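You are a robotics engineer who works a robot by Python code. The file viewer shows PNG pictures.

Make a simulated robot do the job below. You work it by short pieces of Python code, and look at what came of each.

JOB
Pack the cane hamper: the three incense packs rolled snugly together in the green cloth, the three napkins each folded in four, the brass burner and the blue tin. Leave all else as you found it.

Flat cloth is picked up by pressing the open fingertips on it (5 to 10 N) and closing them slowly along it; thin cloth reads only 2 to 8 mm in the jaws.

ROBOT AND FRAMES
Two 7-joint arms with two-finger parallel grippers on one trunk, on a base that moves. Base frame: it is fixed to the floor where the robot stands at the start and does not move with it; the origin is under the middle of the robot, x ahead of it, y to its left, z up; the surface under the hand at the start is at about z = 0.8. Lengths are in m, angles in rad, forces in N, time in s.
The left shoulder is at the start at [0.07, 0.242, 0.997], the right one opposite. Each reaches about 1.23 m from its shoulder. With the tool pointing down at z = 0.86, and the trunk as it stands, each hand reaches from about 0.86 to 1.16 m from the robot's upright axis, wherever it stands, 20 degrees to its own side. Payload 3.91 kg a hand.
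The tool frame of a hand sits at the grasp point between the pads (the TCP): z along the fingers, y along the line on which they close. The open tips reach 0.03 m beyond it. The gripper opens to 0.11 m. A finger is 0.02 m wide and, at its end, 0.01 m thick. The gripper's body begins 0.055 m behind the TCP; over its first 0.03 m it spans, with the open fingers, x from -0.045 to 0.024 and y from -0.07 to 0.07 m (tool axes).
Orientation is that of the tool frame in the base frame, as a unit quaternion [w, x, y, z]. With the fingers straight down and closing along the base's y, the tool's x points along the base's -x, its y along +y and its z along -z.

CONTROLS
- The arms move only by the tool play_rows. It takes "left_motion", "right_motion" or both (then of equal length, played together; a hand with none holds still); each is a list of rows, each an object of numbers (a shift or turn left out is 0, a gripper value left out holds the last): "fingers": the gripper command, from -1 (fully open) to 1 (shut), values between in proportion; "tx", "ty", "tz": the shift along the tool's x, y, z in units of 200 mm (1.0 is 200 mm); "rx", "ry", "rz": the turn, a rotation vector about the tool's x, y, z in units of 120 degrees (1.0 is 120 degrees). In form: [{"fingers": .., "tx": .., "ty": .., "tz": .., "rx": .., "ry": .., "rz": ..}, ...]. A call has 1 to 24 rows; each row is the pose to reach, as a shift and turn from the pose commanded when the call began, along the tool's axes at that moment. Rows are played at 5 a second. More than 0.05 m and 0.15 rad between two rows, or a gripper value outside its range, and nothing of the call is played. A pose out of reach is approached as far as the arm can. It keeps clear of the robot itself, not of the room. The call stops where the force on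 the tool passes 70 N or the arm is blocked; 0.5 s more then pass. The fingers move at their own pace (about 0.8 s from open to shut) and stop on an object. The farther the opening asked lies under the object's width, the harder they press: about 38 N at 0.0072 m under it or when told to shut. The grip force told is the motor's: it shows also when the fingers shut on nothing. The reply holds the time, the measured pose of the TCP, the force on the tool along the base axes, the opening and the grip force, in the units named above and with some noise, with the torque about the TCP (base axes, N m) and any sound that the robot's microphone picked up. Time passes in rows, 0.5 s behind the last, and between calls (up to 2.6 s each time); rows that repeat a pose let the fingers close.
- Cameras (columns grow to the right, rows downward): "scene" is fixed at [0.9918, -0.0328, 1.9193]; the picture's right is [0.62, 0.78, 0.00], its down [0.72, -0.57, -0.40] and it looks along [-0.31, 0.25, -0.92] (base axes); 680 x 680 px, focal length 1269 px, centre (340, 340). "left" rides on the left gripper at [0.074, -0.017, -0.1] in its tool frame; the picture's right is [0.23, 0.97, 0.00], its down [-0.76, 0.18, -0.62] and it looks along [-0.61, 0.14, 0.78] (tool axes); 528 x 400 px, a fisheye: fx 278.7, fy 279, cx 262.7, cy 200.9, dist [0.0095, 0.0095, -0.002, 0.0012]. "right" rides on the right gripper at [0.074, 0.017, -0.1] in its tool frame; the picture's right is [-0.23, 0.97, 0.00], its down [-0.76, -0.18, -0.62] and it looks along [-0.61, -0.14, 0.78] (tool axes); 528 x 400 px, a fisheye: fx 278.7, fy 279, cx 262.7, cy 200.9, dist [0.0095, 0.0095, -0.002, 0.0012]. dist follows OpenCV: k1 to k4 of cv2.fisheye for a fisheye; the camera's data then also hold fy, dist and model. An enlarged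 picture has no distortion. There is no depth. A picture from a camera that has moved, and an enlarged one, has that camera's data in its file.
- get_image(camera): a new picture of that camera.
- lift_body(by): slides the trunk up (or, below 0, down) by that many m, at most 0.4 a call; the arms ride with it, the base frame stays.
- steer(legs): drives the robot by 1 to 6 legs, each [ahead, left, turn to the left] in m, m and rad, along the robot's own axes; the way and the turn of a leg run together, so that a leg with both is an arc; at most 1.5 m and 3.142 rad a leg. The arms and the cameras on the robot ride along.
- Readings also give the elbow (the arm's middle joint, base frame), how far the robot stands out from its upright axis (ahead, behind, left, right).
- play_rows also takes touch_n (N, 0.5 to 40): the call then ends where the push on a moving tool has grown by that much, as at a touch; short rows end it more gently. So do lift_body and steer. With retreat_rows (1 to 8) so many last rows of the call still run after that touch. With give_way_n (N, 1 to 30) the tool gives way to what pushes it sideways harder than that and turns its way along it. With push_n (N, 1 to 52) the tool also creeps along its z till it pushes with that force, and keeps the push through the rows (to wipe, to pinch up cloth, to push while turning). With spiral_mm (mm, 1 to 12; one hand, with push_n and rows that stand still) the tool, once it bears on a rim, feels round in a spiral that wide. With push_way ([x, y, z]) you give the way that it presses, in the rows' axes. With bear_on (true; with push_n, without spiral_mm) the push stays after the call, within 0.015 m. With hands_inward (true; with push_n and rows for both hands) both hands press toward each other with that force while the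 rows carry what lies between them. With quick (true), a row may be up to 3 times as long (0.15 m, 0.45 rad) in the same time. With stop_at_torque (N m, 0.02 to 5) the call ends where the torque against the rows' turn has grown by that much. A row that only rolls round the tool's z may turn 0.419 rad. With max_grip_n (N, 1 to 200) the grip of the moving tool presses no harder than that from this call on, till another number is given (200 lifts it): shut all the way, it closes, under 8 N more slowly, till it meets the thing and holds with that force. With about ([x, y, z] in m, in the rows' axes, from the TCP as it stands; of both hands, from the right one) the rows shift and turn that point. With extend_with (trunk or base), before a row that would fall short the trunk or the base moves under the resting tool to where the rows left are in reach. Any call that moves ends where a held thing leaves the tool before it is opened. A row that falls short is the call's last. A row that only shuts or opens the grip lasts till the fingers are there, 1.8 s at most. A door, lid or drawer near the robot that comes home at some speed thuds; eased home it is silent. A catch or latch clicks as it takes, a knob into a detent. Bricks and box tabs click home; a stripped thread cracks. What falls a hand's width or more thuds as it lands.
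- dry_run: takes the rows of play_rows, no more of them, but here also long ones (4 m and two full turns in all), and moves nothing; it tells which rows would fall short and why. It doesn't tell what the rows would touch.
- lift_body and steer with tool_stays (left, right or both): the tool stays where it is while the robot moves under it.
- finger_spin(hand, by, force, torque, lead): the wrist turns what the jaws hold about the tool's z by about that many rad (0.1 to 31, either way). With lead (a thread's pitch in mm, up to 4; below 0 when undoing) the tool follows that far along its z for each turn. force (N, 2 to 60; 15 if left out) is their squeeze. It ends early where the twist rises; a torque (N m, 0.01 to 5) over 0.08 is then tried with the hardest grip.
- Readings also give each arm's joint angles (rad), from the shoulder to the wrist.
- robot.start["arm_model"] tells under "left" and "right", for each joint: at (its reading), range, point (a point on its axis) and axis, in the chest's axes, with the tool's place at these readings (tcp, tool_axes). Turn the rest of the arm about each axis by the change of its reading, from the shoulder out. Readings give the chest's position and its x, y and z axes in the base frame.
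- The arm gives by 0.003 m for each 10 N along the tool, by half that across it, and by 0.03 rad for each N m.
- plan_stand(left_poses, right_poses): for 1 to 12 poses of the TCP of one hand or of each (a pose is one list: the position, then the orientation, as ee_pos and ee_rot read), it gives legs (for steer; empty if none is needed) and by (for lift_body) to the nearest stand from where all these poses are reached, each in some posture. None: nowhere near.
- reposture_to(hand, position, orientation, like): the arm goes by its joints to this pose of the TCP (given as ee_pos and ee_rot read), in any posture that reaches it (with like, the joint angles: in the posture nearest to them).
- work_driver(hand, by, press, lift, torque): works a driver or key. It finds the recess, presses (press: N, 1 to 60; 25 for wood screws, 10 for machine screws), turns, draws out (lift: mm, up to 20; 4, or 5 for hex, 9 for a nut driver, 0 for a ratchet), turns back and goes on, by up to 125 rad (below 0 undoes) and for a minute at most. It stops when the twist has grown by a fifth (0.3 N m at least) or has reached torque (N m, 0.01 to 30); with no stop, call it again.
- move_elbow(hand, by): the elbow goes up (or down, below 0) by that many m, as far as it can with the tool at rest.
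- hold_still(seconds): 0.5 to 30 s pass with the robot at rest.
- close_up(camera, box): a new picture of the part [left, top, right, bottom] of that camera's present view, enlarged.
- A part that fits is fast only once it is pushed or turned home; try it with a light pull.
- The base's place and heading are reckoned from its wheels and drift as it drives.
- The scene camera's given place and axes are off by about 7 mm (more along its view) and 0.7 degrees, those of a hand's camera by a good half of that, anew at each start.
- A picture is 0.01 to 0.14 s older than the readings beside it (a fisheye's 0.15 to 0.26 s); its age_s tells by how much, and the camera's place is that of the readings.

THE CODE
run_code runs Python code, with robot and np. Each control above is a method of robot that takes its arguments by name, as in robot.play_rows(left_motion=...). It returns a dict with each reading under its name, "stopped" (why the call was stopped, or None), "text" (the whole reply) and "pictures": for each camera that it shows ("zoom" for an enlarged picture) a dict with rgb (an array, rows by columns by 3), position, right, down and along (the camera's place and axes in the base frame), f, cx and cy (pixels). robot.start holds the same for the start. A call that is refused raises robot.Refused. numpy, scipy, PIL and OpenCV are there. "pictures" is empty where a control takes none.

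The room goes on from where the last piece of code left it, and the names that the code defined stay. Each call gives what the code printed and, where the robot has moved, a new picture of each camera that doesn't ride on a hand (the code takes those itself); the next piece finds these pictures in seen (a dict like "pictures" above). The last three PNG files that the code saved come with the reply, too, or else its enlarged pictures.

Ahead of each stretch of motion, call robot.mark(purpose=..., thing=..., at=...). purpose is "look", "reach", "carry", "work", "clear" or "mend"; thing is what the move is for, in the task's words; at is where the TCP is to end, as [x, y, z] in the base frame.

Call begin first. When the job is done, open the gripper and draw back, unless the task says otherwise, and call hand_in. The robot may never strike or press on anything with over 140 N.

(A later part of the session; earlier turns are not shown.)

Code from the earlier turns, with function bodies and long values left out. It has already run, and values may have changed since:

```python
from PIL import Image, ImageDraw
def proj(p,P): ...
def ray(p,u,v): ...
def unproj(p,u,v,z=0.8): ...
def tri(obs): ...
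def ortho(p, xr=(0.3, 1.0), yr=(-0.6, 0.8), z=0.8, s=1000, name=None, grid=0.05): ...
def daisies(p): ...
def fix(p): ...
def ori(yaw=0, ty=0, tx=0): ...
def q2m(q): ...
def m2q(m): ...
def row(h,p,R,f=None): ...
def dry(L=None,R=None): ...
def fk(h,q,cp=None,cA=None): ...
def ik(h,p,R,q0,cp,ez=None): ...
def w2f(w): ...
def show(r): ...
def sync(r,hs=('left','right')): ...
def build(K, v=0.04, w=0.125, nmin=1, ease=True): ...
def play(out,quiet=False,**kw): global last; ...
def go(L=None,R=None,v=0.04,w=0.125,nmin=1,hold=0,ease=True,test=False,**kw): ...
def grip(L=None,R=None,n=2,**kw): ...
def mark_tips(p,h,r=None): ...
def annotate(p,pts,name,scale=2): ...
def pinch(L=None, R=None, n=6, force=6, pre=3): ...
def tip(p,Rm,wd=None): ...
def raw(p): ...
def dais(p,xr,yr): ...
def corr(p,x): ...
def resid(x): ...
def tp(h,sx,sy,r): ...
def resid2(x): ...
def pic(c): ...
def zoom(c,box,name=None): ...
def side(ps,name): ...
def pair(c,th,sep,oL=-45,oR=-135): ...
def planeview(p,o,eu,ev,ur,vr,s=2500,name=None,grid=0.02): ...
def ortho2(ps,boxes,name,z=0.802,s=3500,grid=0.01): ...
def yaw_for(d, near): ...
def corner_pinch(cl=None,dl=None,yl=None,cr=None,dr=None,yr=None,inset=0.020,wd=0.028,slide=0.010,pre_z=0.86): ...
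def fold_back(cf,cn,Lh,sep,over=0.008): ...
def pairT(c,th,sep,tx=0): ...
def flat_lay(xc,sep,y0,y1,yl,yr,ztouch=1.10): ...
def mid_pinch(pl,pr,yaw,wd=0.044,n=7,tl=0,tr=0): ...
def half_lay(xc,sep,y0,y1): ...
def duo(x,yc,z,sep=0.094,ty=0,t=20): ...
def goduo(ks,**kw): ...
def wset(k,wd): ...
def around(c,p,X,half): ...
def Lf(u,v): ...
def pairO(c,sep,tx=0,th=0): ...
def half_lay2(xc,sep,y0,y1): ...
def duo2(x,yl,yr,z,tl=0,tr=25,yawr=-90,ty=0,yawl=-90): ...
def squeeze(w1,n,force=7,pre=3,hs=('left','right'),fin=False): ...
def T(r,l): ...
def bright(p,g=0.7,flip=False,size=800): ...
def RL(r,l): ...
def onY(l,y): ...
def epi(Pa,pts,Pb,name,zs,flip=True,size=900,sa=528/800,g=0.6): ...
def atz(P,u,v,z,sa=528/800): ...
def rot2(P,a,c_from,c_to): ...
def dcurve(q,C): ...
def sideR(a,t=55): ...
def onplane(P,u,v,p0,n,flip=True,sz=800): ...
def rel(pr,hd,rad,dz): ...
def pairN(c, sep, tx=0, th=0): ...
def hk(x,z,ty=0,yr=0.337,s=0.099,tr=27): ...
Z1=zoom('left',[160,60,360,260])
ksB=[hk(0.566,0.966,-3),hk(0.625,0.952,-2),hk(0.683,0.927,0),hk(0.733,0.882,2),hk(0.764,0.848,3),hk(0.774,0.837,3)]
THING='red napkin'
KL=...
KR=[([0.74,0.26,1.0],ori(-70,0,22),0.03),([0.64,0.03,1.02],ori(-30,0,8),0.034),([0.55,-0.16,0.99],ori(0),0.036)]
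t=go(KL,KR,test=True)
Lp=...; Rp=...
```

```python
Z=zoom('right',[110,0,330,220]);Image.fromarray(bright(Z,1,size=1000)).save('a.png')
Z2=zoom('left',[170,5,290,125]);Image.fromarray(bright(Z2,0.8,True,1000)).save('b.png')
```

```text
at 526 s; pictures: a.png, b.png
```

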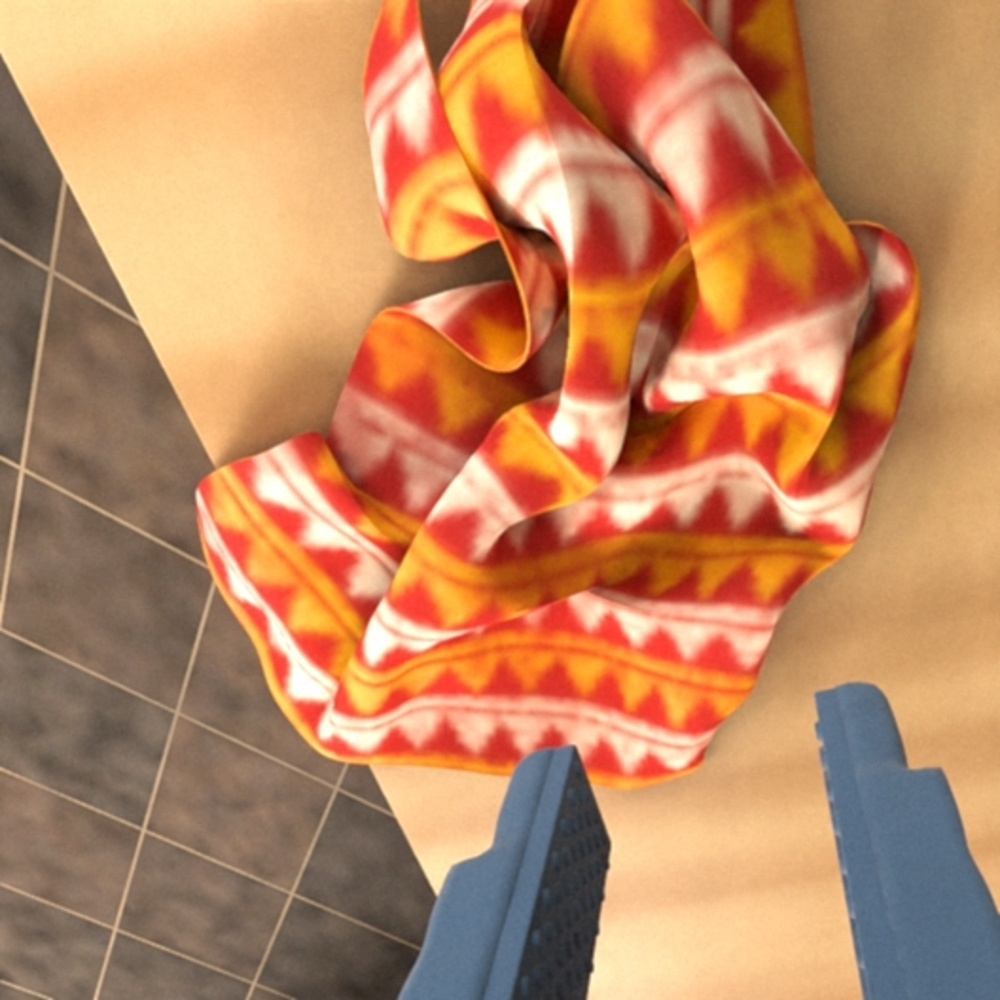

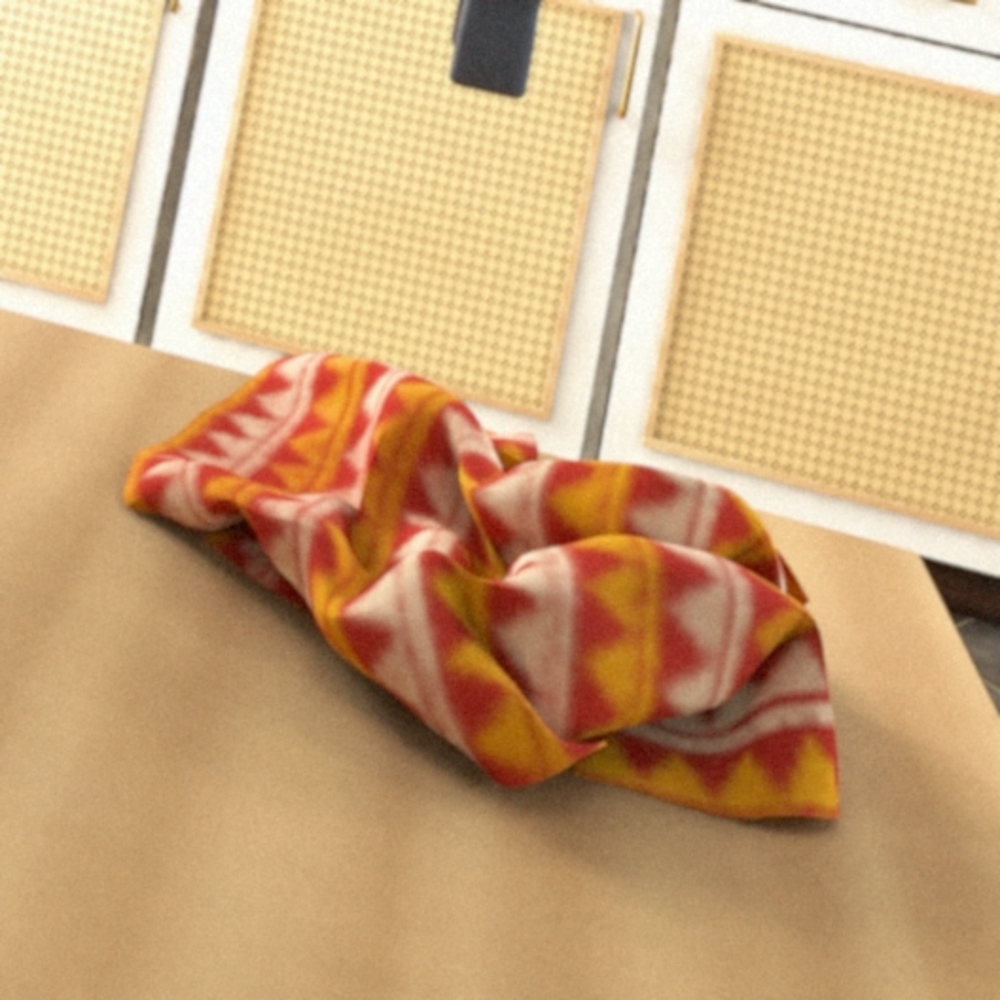

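```python
robot.mark(purpose='reach',thing=THING,at=[0.45,-0.21,0.84])
KR=[([0.455,-0.195,0.96],ori(0),0.034)]
t=go(R=KR,test=True)
if 'every row' in t['text']:
    r=go(R=KR,v=0.035)
Zp=Z
Rp2=pic('right')
Z=zoom('right',[130,10,370,250]);Image.fromarray(bright(Z,0.9,size=1000)).save('a.png')
ortho(Rp2,(0.37,0.62),(-0.32,-0.07),0.803,3400,'c.png',0.05)
```

```text
4 rows: every row is in reach
t=527.9 stop=None
 l p=[0.5894 0.2195 1.0776] F=[-0.8 -2.3 -1.4] w=0.0245 g=0.0 err=[-0.6 -0.5 -2.4] a=0.3 q=[ 1.13  1.25 -1.46  2.15  2.12 -0.72 -1.1 ]
 r p=[ 0.4549 -0.196   0.9583] F=[-0.2  0.1  0.1] w=0.0335 g=0.0 err=[-0.1 -1.  -1.7] a=0.3 q=[ 1.41  0.97 -1.99  2.41 -2.06  1.29 -1.61]
at 528 s; pictures: scene, a.png, c.png
```

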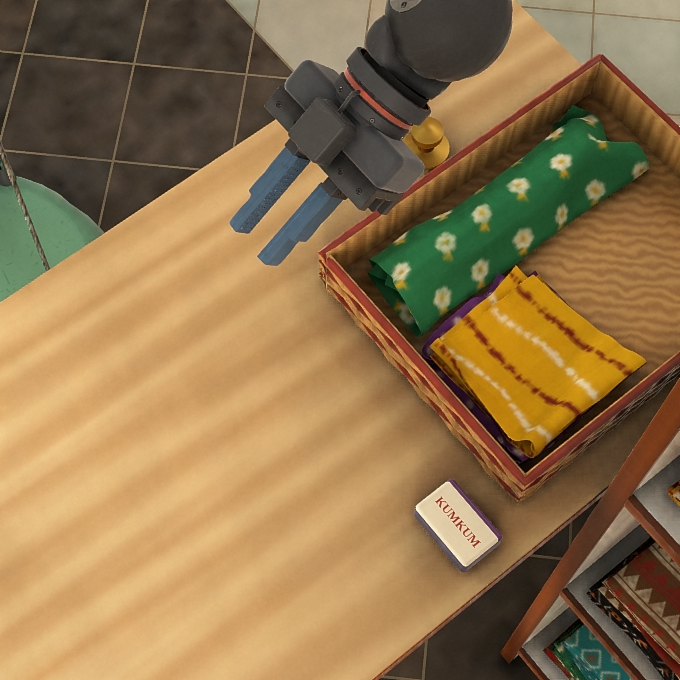

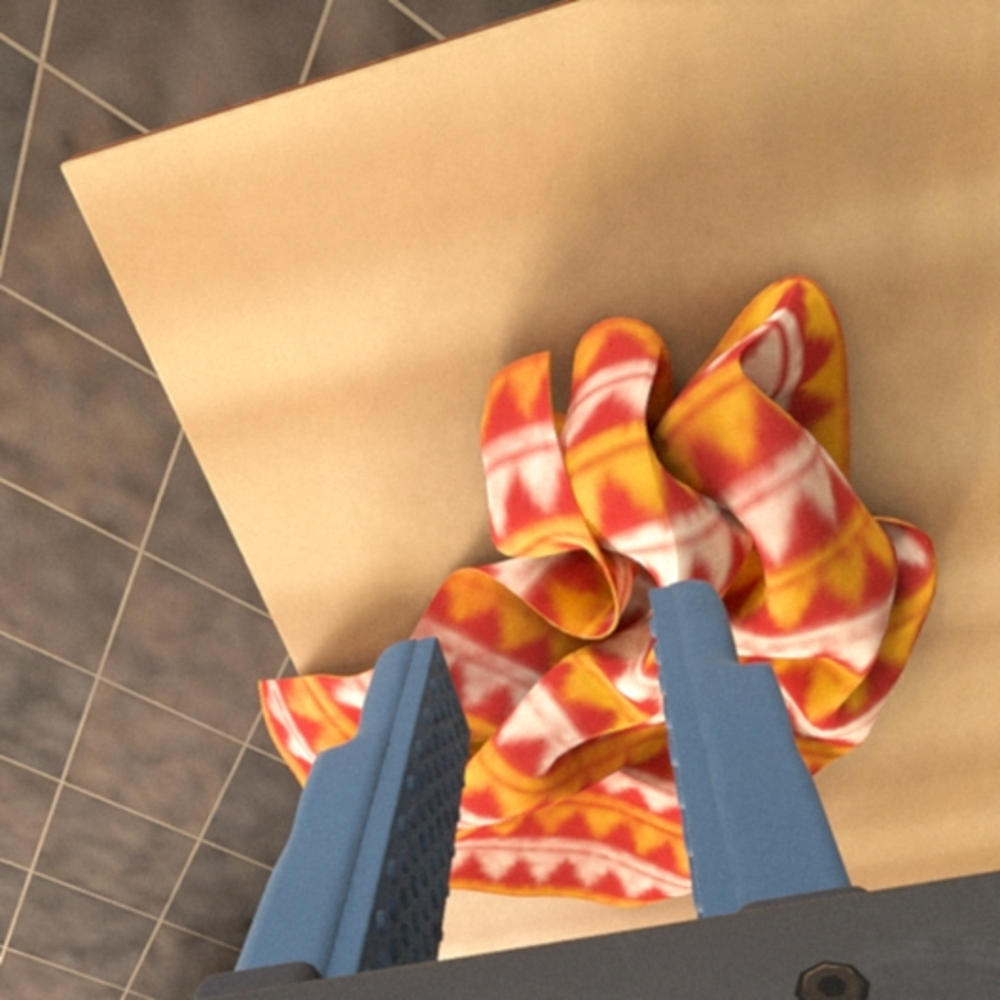

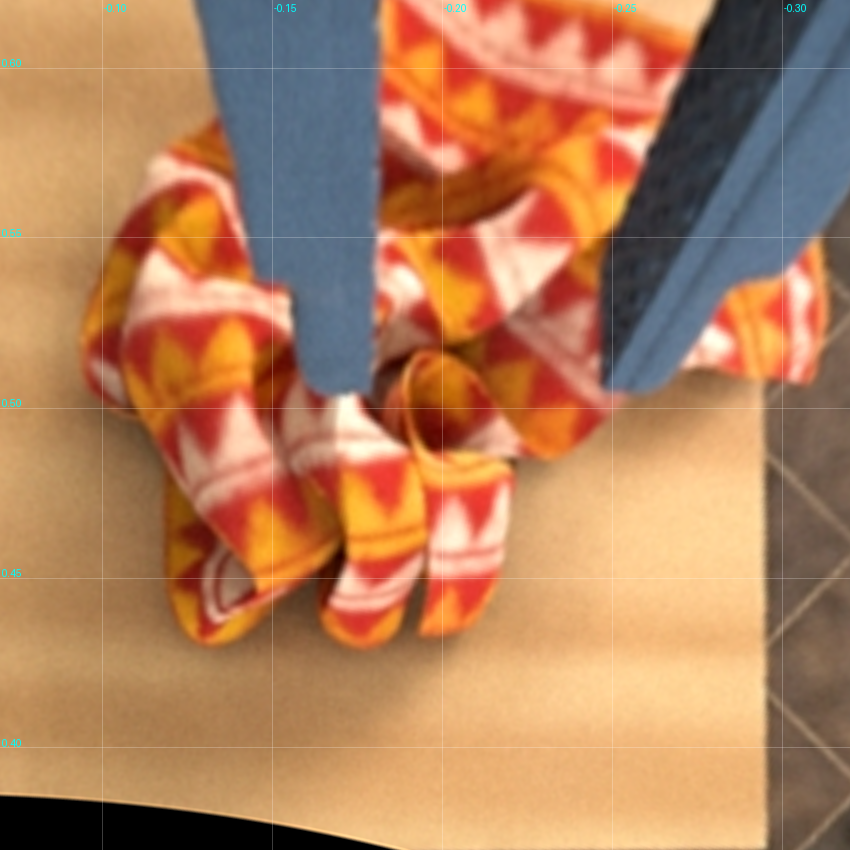

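```python
Z3=zoom('left',[170,10,230,70])
epi(Z,[(548,352),(495,375),(615,318),(650,400),(565,440),(575,500),(795,278)],Z3,'a.png',np.arange(0.80,0.871,0.005),sa=528/1000,g=0.8)
epi(Z,[(548,352),(560,440),(585,520),(615,635),(485,460),(510,555),(655,440)],Zp,'b.png',np.arange(0.80,0.871,0.005),flip=False,sa=528/1000,g=1)
Z4=zoom('right',[235,75,305,145]);Image.fromarray(bright(Z4,0.9,size=800)).save('c.png')
```

```text
at 528 s; pictures: a.png, b.png, c.png
```

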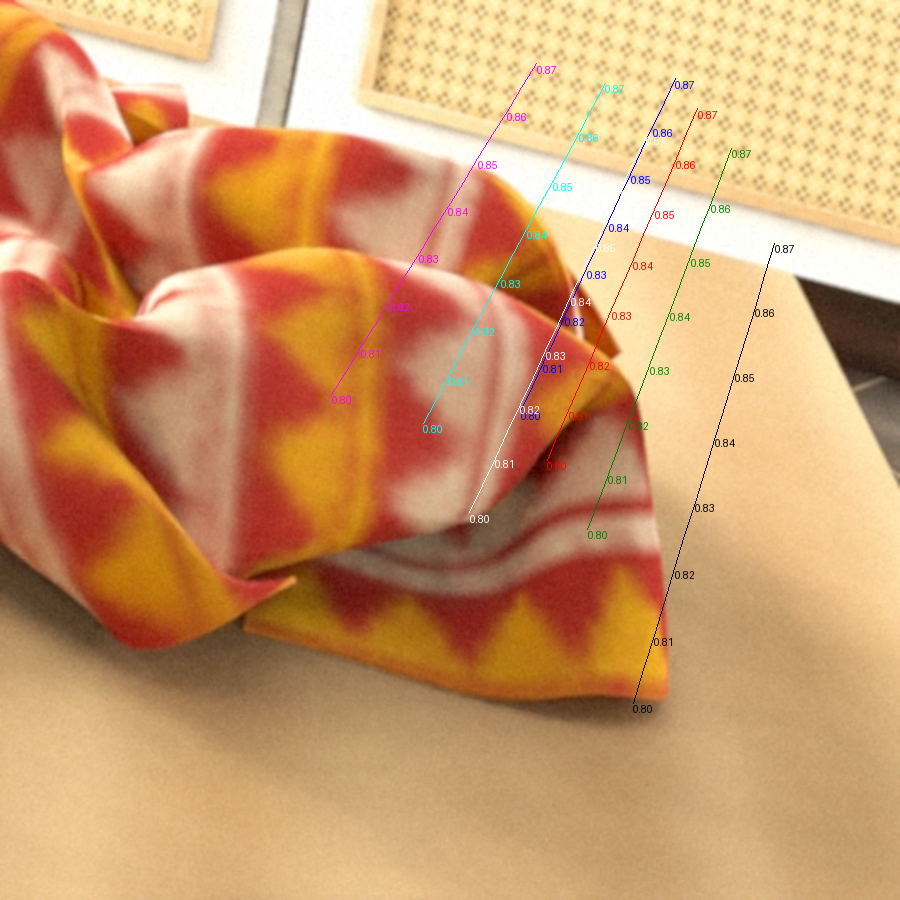

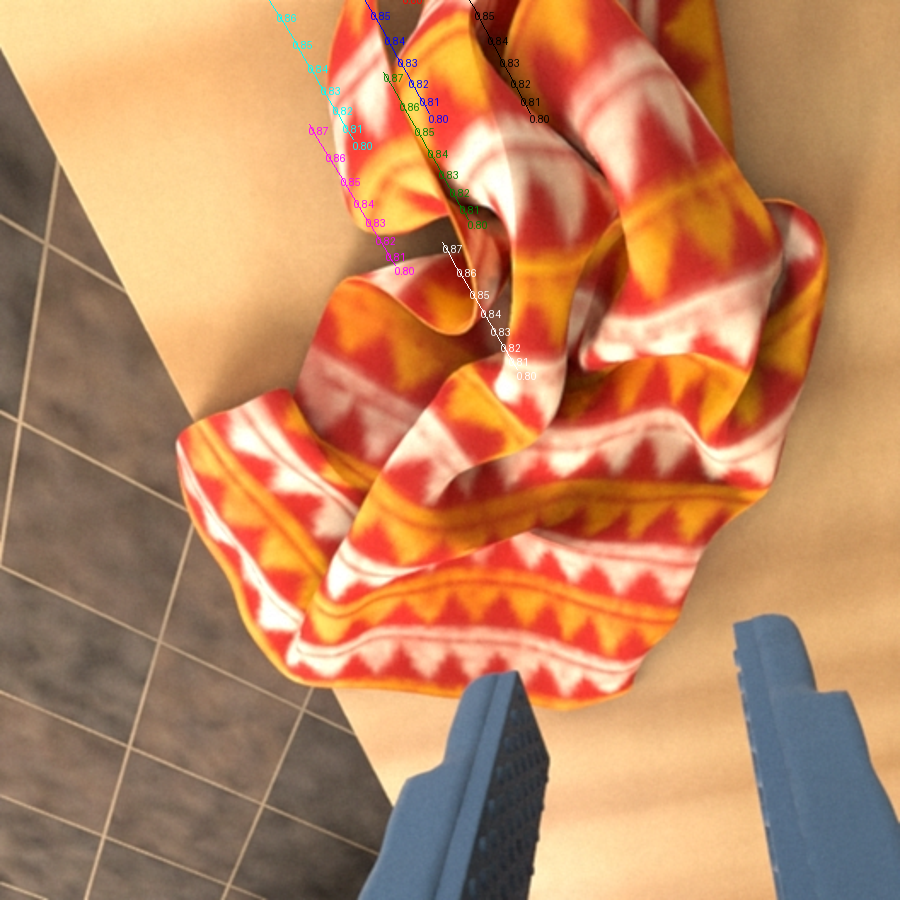

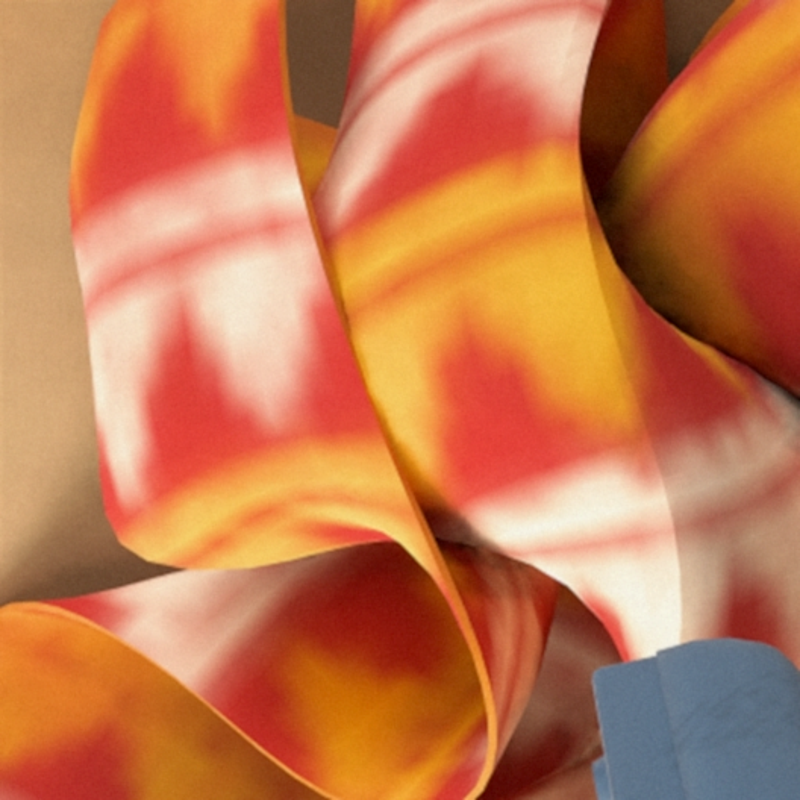

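```python
for nm,p,z in [('corner',(548,352),0.825),('edge',(553,410),0.828),('edge2',(562,450),0.83),('side',(495,375),0.815),('side2',(482,450),0.815),('lobe near',(615,318),0.832),('lobe side',(572,380),0.82),('lobe top',(650,400),0.845)]:
    print(nm,np.round(unproj(Z,p[0]*.528,p[1]*.528,z),4))
print(tri([(Z,548*.528,352*.528),(Z3,528-618*528/900,528-357*528/900)]))
print(tri([(Z,795*.528,278*.528),(Z3,528-668*528/900,528-695*528/900)]))
```

```text
corner [ 0.43  -0.192  0.825]
edge [ 0.4422 -0.1936  0.828 ]
edge2 [ 0.4512 -0.1934  0.83  ]
side [ 0.4341 -0.2068  0.815 ]
side2 [ 0.451  -0.2149  0.815 ]
lobe near [ 0.4252 -0.1753  0.832 ]
lobe side [ 0.4384 -0.188   0.82  ]
lobe top [ 0.4406 -0.1708  0.845 ]
(array([ 0.4285, -0.1914,  0.823 ]), [0.0019486913423095644, 0.0019486913423095737])
(array([ 0.4294, -0.1292,  0.8034]), [0.0021340326230909023, 0.0021340326230909748])
at 528 s; pictures: none, as the robot has not moved
```

```python
Rr=ori(0,0,-12)
c=np.array([0.436,-0.2075,0.8135])
robot.mark(purpose='reach',thing=THING,at=list(tip(c,Rr)[0]))
r=go(R=[tip(c-0.045*Rr[:,2],Rr,0.030),tip(c,Rr)],v=[0.025,0.011])
Z=zoom('right',[170,100,370,300]);Image.fromarray(bright(Z,0.8,size=900)).save('a.png')
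Z3=zoom('left',[165,5,235,75]);Image.fromarray(bright(Z3,0.8,True)).save('b.png')
```

```text
t=530.1 stop=None
 l p=[0.5891 0.2196 1.0777] F=[-1.1 -2.2 -1.3] w=0.0245 g=0.1 err=[-0.9 -0.4 -2.3] a=0.3 q=[ 1.13  1.25 -1.46  2.16  2.11 -0.72 -1.1 ]
 r p=[ 0.4354 -0.2023  0.8411] F=[-0.2  0.2  0.3] w=0.0305 g=0.0 err=[-0.6 -1.  -1.7] a=0.4 q=[ 1.28  0.82 -2.11  2.28 -2.24  1.39 -1.49]
at 530 s; pictures: scene, a.png, b.png
```

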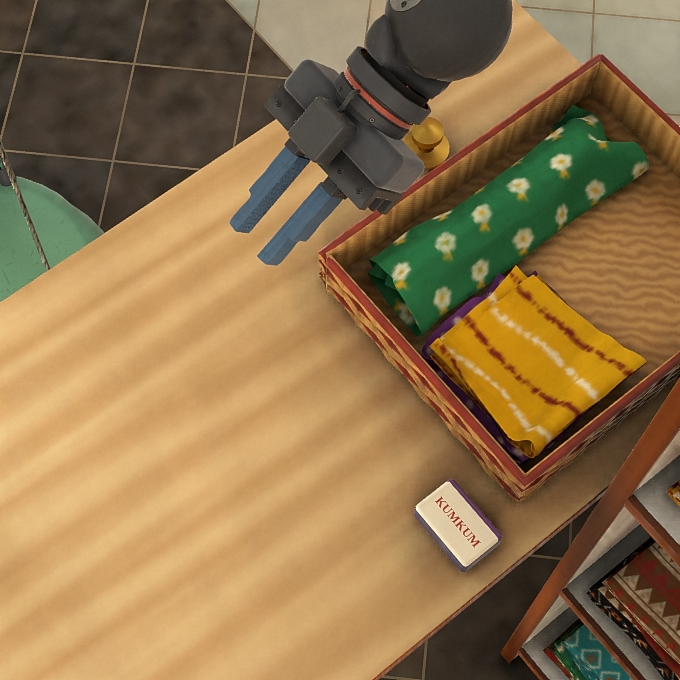

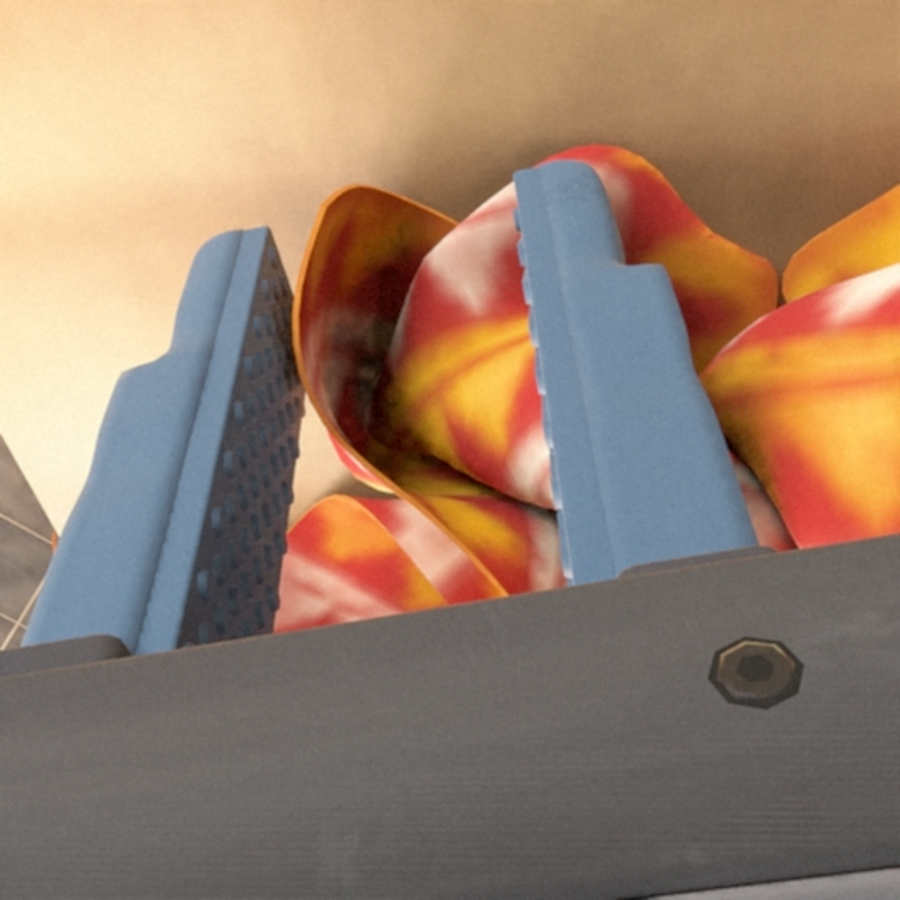

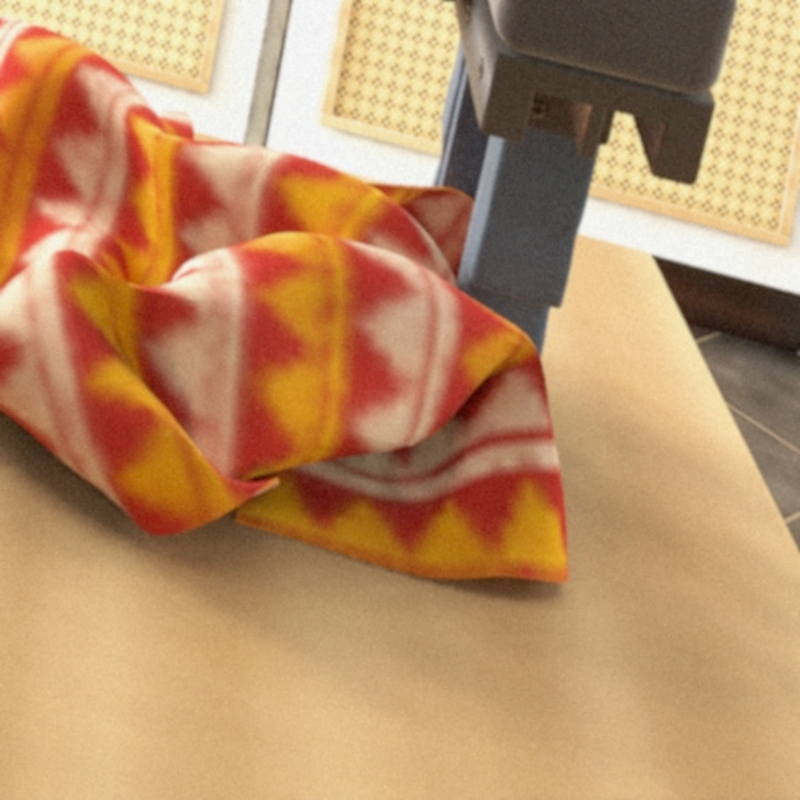

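```python
n_=np.array([0,0.978,-0.208])
c2=c-0.008*n_+np.array([0.002,0,0.0005])
r=go(R=[tip(c2,Rr,0.014)],v=0.003,hold=1)
Z=zoom('right',[170,100,370,300]);Image.fromarray(bright(Z,0.7,size=900)).save('a.png')
Z3=zoom('left',[165,5,235,75]);Image.fromarray(bright(Z3,0.8,True)).save('b.png')
```

```text
t=531.2 stop=None
 l p=[0.5891 0.2196 1.0777] F=[-1.1 -2.2 -1.3] w=0.0245 g=0.0 err=[-0.9 -0.4 -2.3] a=0.3 q=[ 1.13  1.25 -1.46  2.16  2.11 -0.72 -1.1 ]
 r p=[ 0.4379 -0.2106  0.8431] F=[-0.4  0.  -0.2] w=0.0125 g=0.1 err=[-0.1 -1.5 -1.9] a=0.6 q=[ 1.28  0.84 -2.11  2.28 -2.24  1.38 -1.51]
at 531 s; pictures: scene, a.png, b.png
```

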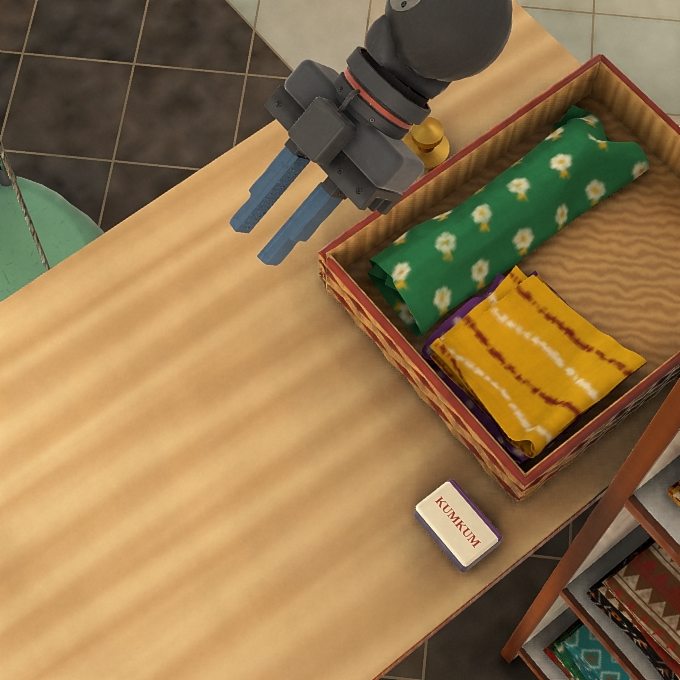

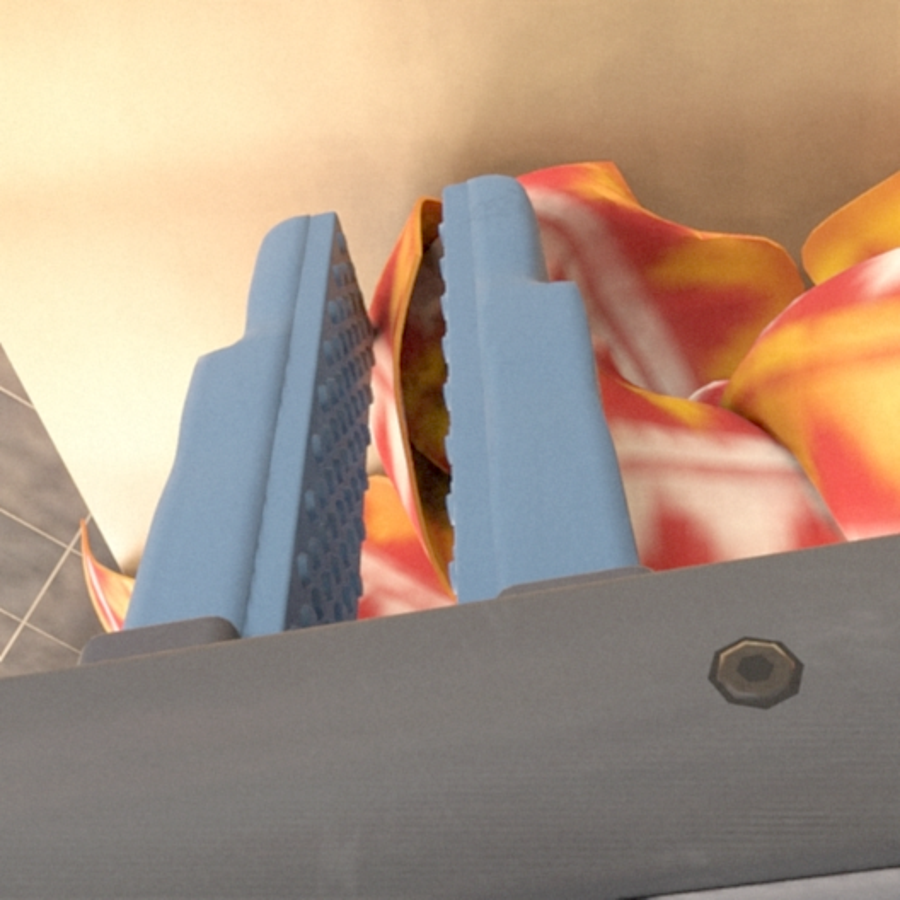

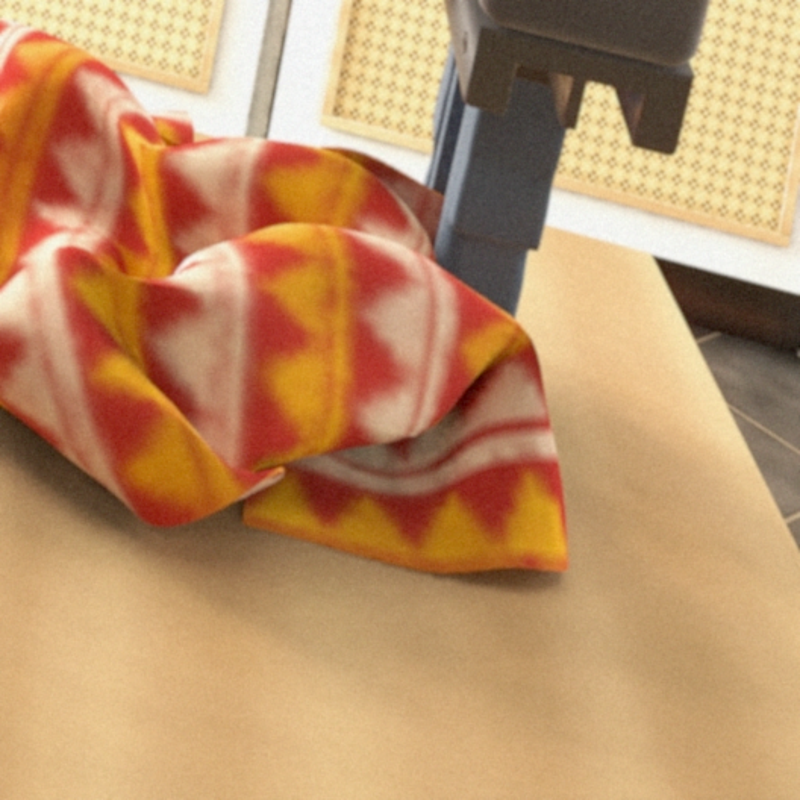

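```python
r=grip(R=0.0,n=3)
if r['right_width']>0.001:
    robot.mark(purpose='work',thing=THING,at=[0.58,0.04,1.27])
    r=go(R=[([0.442,-0.208,0.90],ori(0,0,-8))],v=0.018)
Z=zoom('right',[150,60,390,300]);Image.fromarray(bright(Z,0.8,size=900)).save('a.png')
Z3=zoom('left',[160,10,260,110]);Image.fromarray(bright(Z3,0.8,True)).save('b.png')
```

```text
t=532.7 stop=None
 l p=[0.5892 0.2196 1.0777] F=[-1.2 -2.  -1.3] w=0.0245 g=0.1 err=[-0.8 -0.4 -2.3] a=0.3 q=[ 1.13  1.25 -1.46  2.15  2.11 -0.72 -1.1 ]
 r p=[ 0.4379 -0.21    0.8436] F=[-0.6  0.1  0.1] w=0.0018 g=37.8 err=[-0.1 -0.9 -1.4] a=0.4 q=[ 1.29  0.83 -2.12  2.28 -2.24  1.37 -1.5 ]
t=534.2 stop=None
 l p=[0.5891 0.2196 1.0777] F=[-1.  -2.2 -1.1] w=0.0245 g=0.1 err=[-0.9 -0.4 -2.3] a=0.3 q=[ 1.13  1.25 -1.46  2.15  2.11 -0.72 -1.1 ]
 r p=[ 0.442  -0.2092  0.8982] F=[-0.3  0.2 -0.3] w=0.0018 g=38.4 err=[ 0.  -1.2 -1.8] a=0.6 q=[ 1.35  0.9  -2.08  2.36 -2.17  1.36 -1.54]
at 534 s; pictures: scene, a.png, b.png
```

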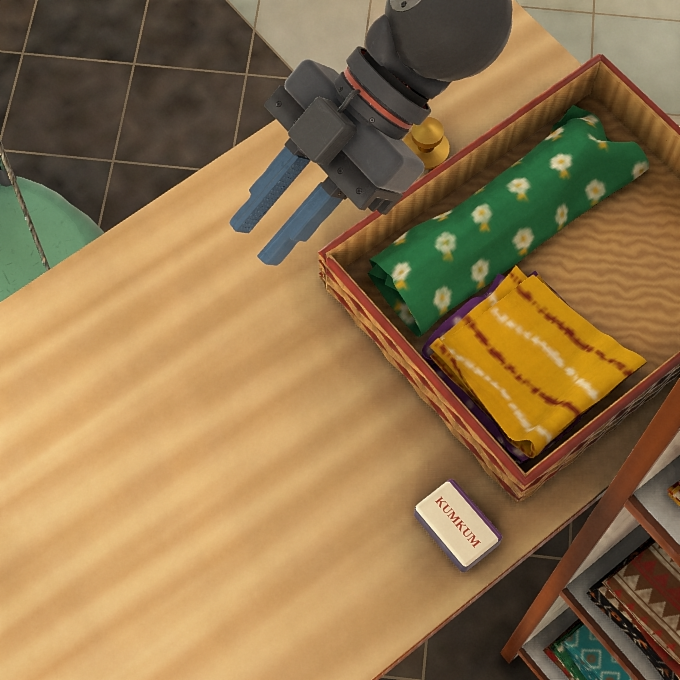

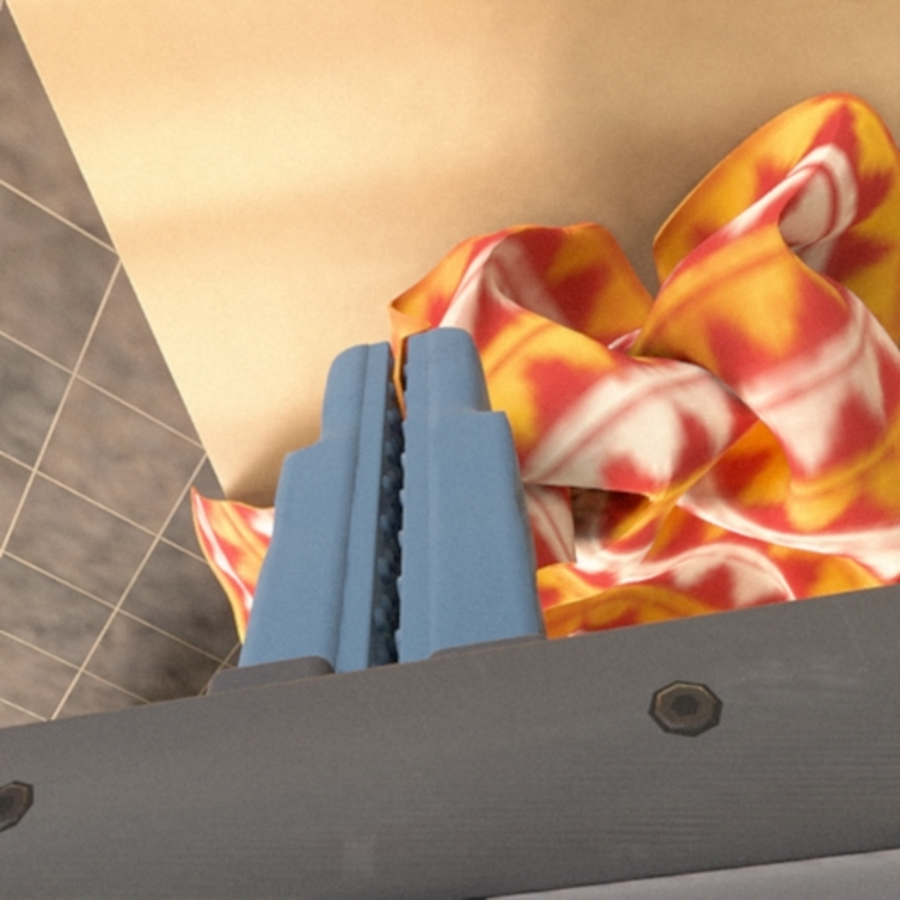

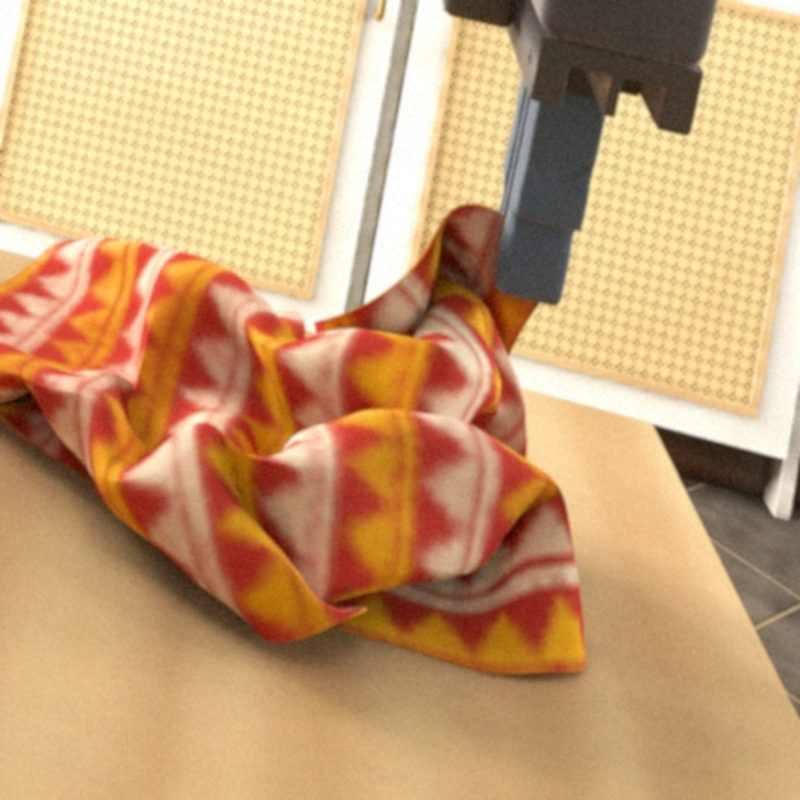

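```python
KR=[([0.505,-0.175,1.03],ori(0,0,-3)),([0.585,-0.10,1.20],ori(0)),([0.60,0.04,1.27],ori(0))]
t=go(R=KR,test=True)
if 'every row' in t['text']:
    r=go(R=KR,v=[0.03,0.035,0.03],hold=2)
    S=pic('scene');Lp=pic('left');Rp=pic('right')
    Sb=zoom('scene',[0,240,280,520]);Lb=zoom('left',[130,0,370,240]);Rb=zoom('right',[170,0,370,200])
    Image.fromarray(bright(Sb,1)).save('a.png');Image.fromarray(bright(Lb,0.65,True)).save('b.png');Image.fromarray(bright(Rb,0.9)).save('c.png')
```

```text
14 rows: every row is in reach
t=538.3 stop=None
 l p=[0.5889 0.2199 1.0783] F=[-0.9 -1.9 -1.4] w=0.0245 g=0.1 err=[-1.1 -0.1 -1.7] a=0.4 q=[ 1.13  1.25 -1.46  2.16  2.11 -0.72 -1.09]
 r p=[0.601  0.04   1.2668] F=[-0.1  0.2 -0.2] w=0.0018 g=37.6 err=[ 1.  -0.  -3.2] a=0.6 q=[ 1.8   0.48 -1.64  2.07 -1.38  1.51 -1.58]
at 541 s; pictures: scene, a.png, b.png, c.png
```

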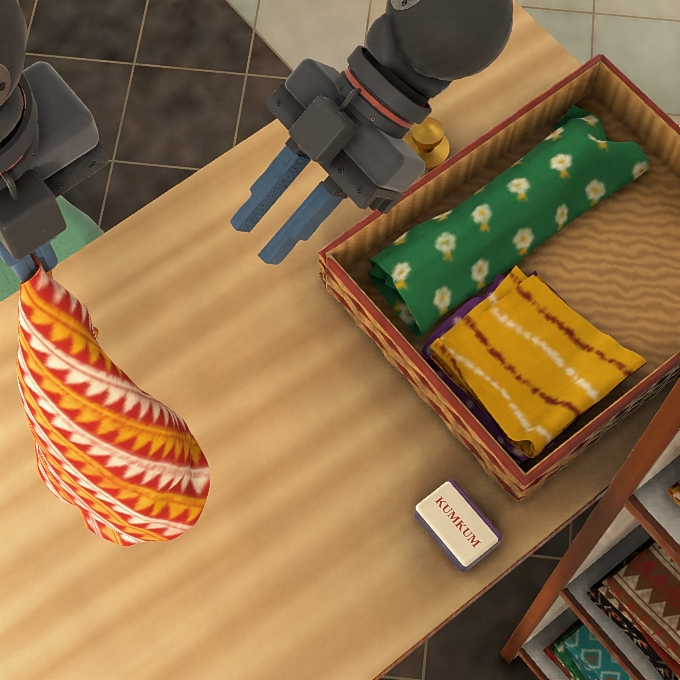

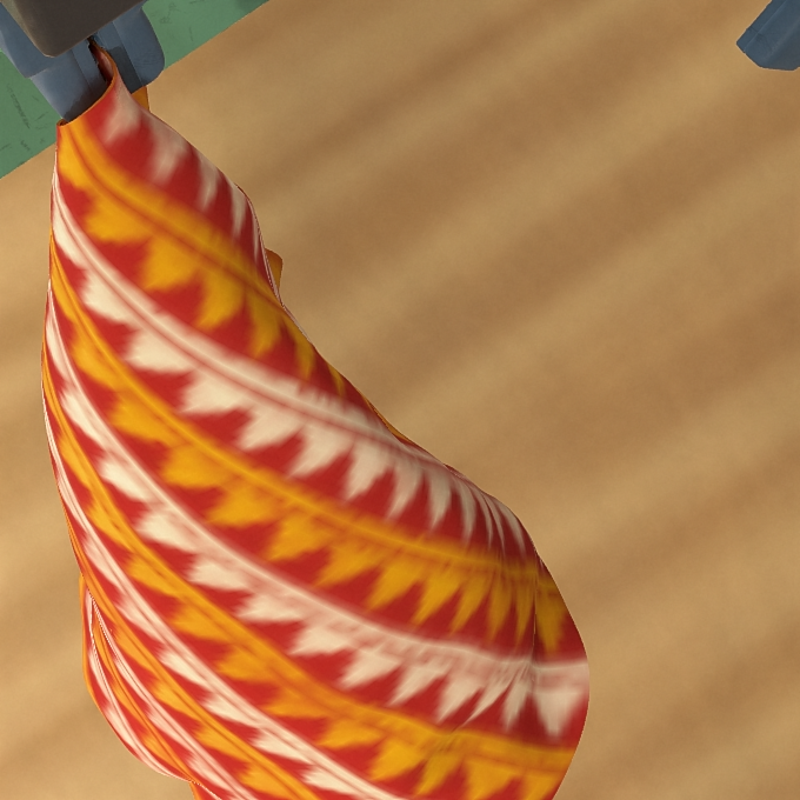

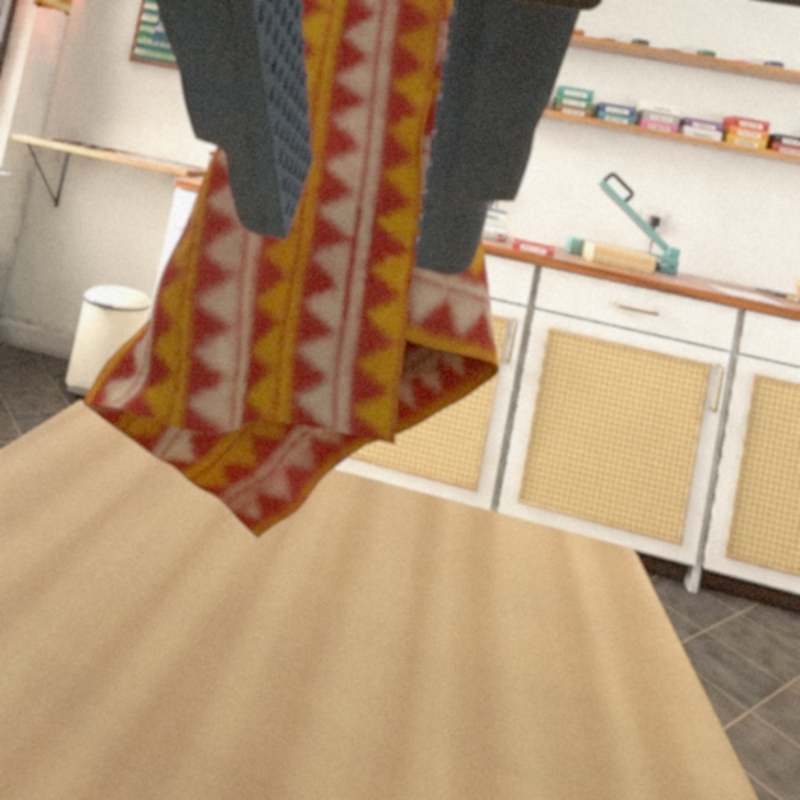

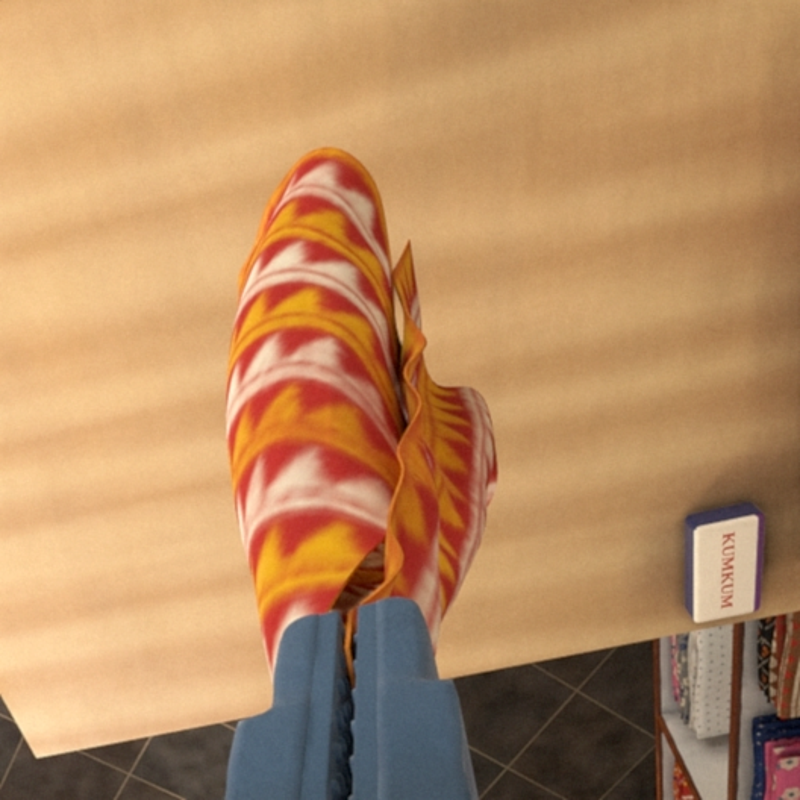

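```python
print('corner',RL((408,241),(394,441)))
print('lobe tip',RL((330,148),(497,367)))
print('far lobe',RL((497,470),(87,403)))
epi(Rb,[(408,241),(394,272),(422,342),(410,415),(390,270),(380,200),(470,388)],Lb,'a.png',np.arange(0.93,1.2,0.01))
Rc=zoom('right',[245,45,305,125]);Image.fromarray(bright(Rc,0.8)).save('b.png')
```

```text
corner (array([0.5724, 0.0634, 0.9691]), array([0.0006, 0.0006]))
lobe tip (array([0.5376, 0.0419, 0.9995]), array([0.001, 0.001]))
far lobe (array([0.676 , 0.0891, 0.9623]), array([0.0073, 0.0073]))
at 543 s; pictures: a.png, b.png
```

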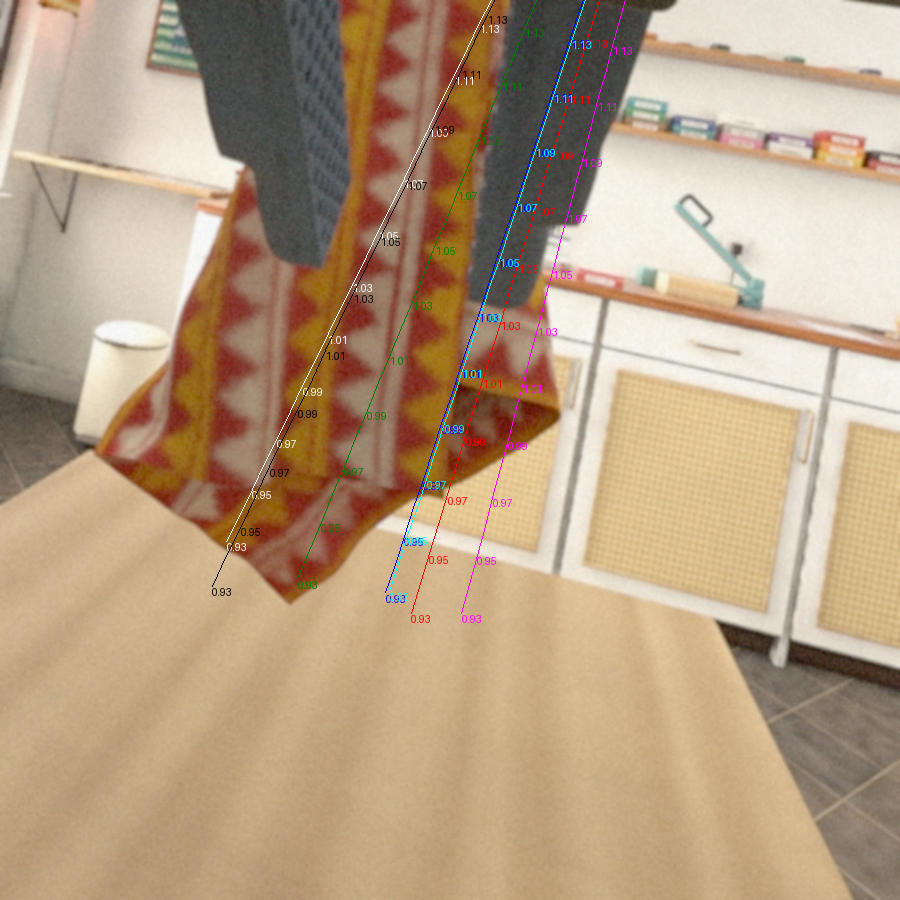

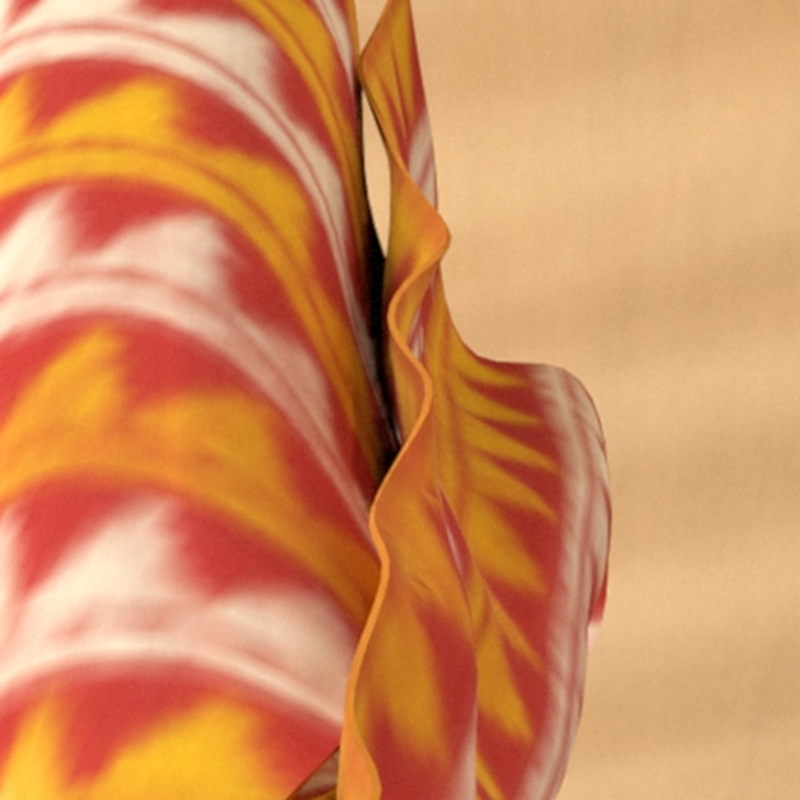

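```python
Rl=sideR(0,62)
tg=np.array([0.616,0.064,0.983])
robot.mark(purpose='reach',thing=THING,at=list(tip(tg,Rl)[0]))
KL=[tip(tg-0.05*Rl[:,2],Rl,0.024)];KR=[([0.60,0.05,1.27],ori(-65))]
t=go(KL,KR,test=True)
if 'every row' in t['text']:
    r=go(KL,KR,w=0.11,hold=2)
    S=pic('scene');Lp=pic('left');Rp=pic('right')
    Lb=zoom('left',[150,40,370,260]);Rb=zoom('right',[190,0,350,160])
    Image.fromarray(bright(Lb,0.6,True)).save('b.png');Image.fromarray(bright(Rb,0.9)).save('c.png')
```

```text
11 rows: every row is in reach
t=546.6 stop=None
 l p=[0.6155 0.1351 1.0179] F=[-0.9 -2.2 -1.4] w=0.0245 g=0.1 err=[-0.5  0.5 -2.7] a=0.4 q=[ 1.05  1.07 -1.49  2.06  2.14 -0.58 -1.18]
 r p=[0.6014 0.05   1.2667] F=[-0.4  0.2 -0.5] w=0.0018 g=37.1 err=[ 1.4  0.  -3.3] a=0.7 q=[ 1.86  0.46 -1.7   2.06 -1.34  1.45 -0.45]
at 547 s; pictures: scene, b.png, c.png
```

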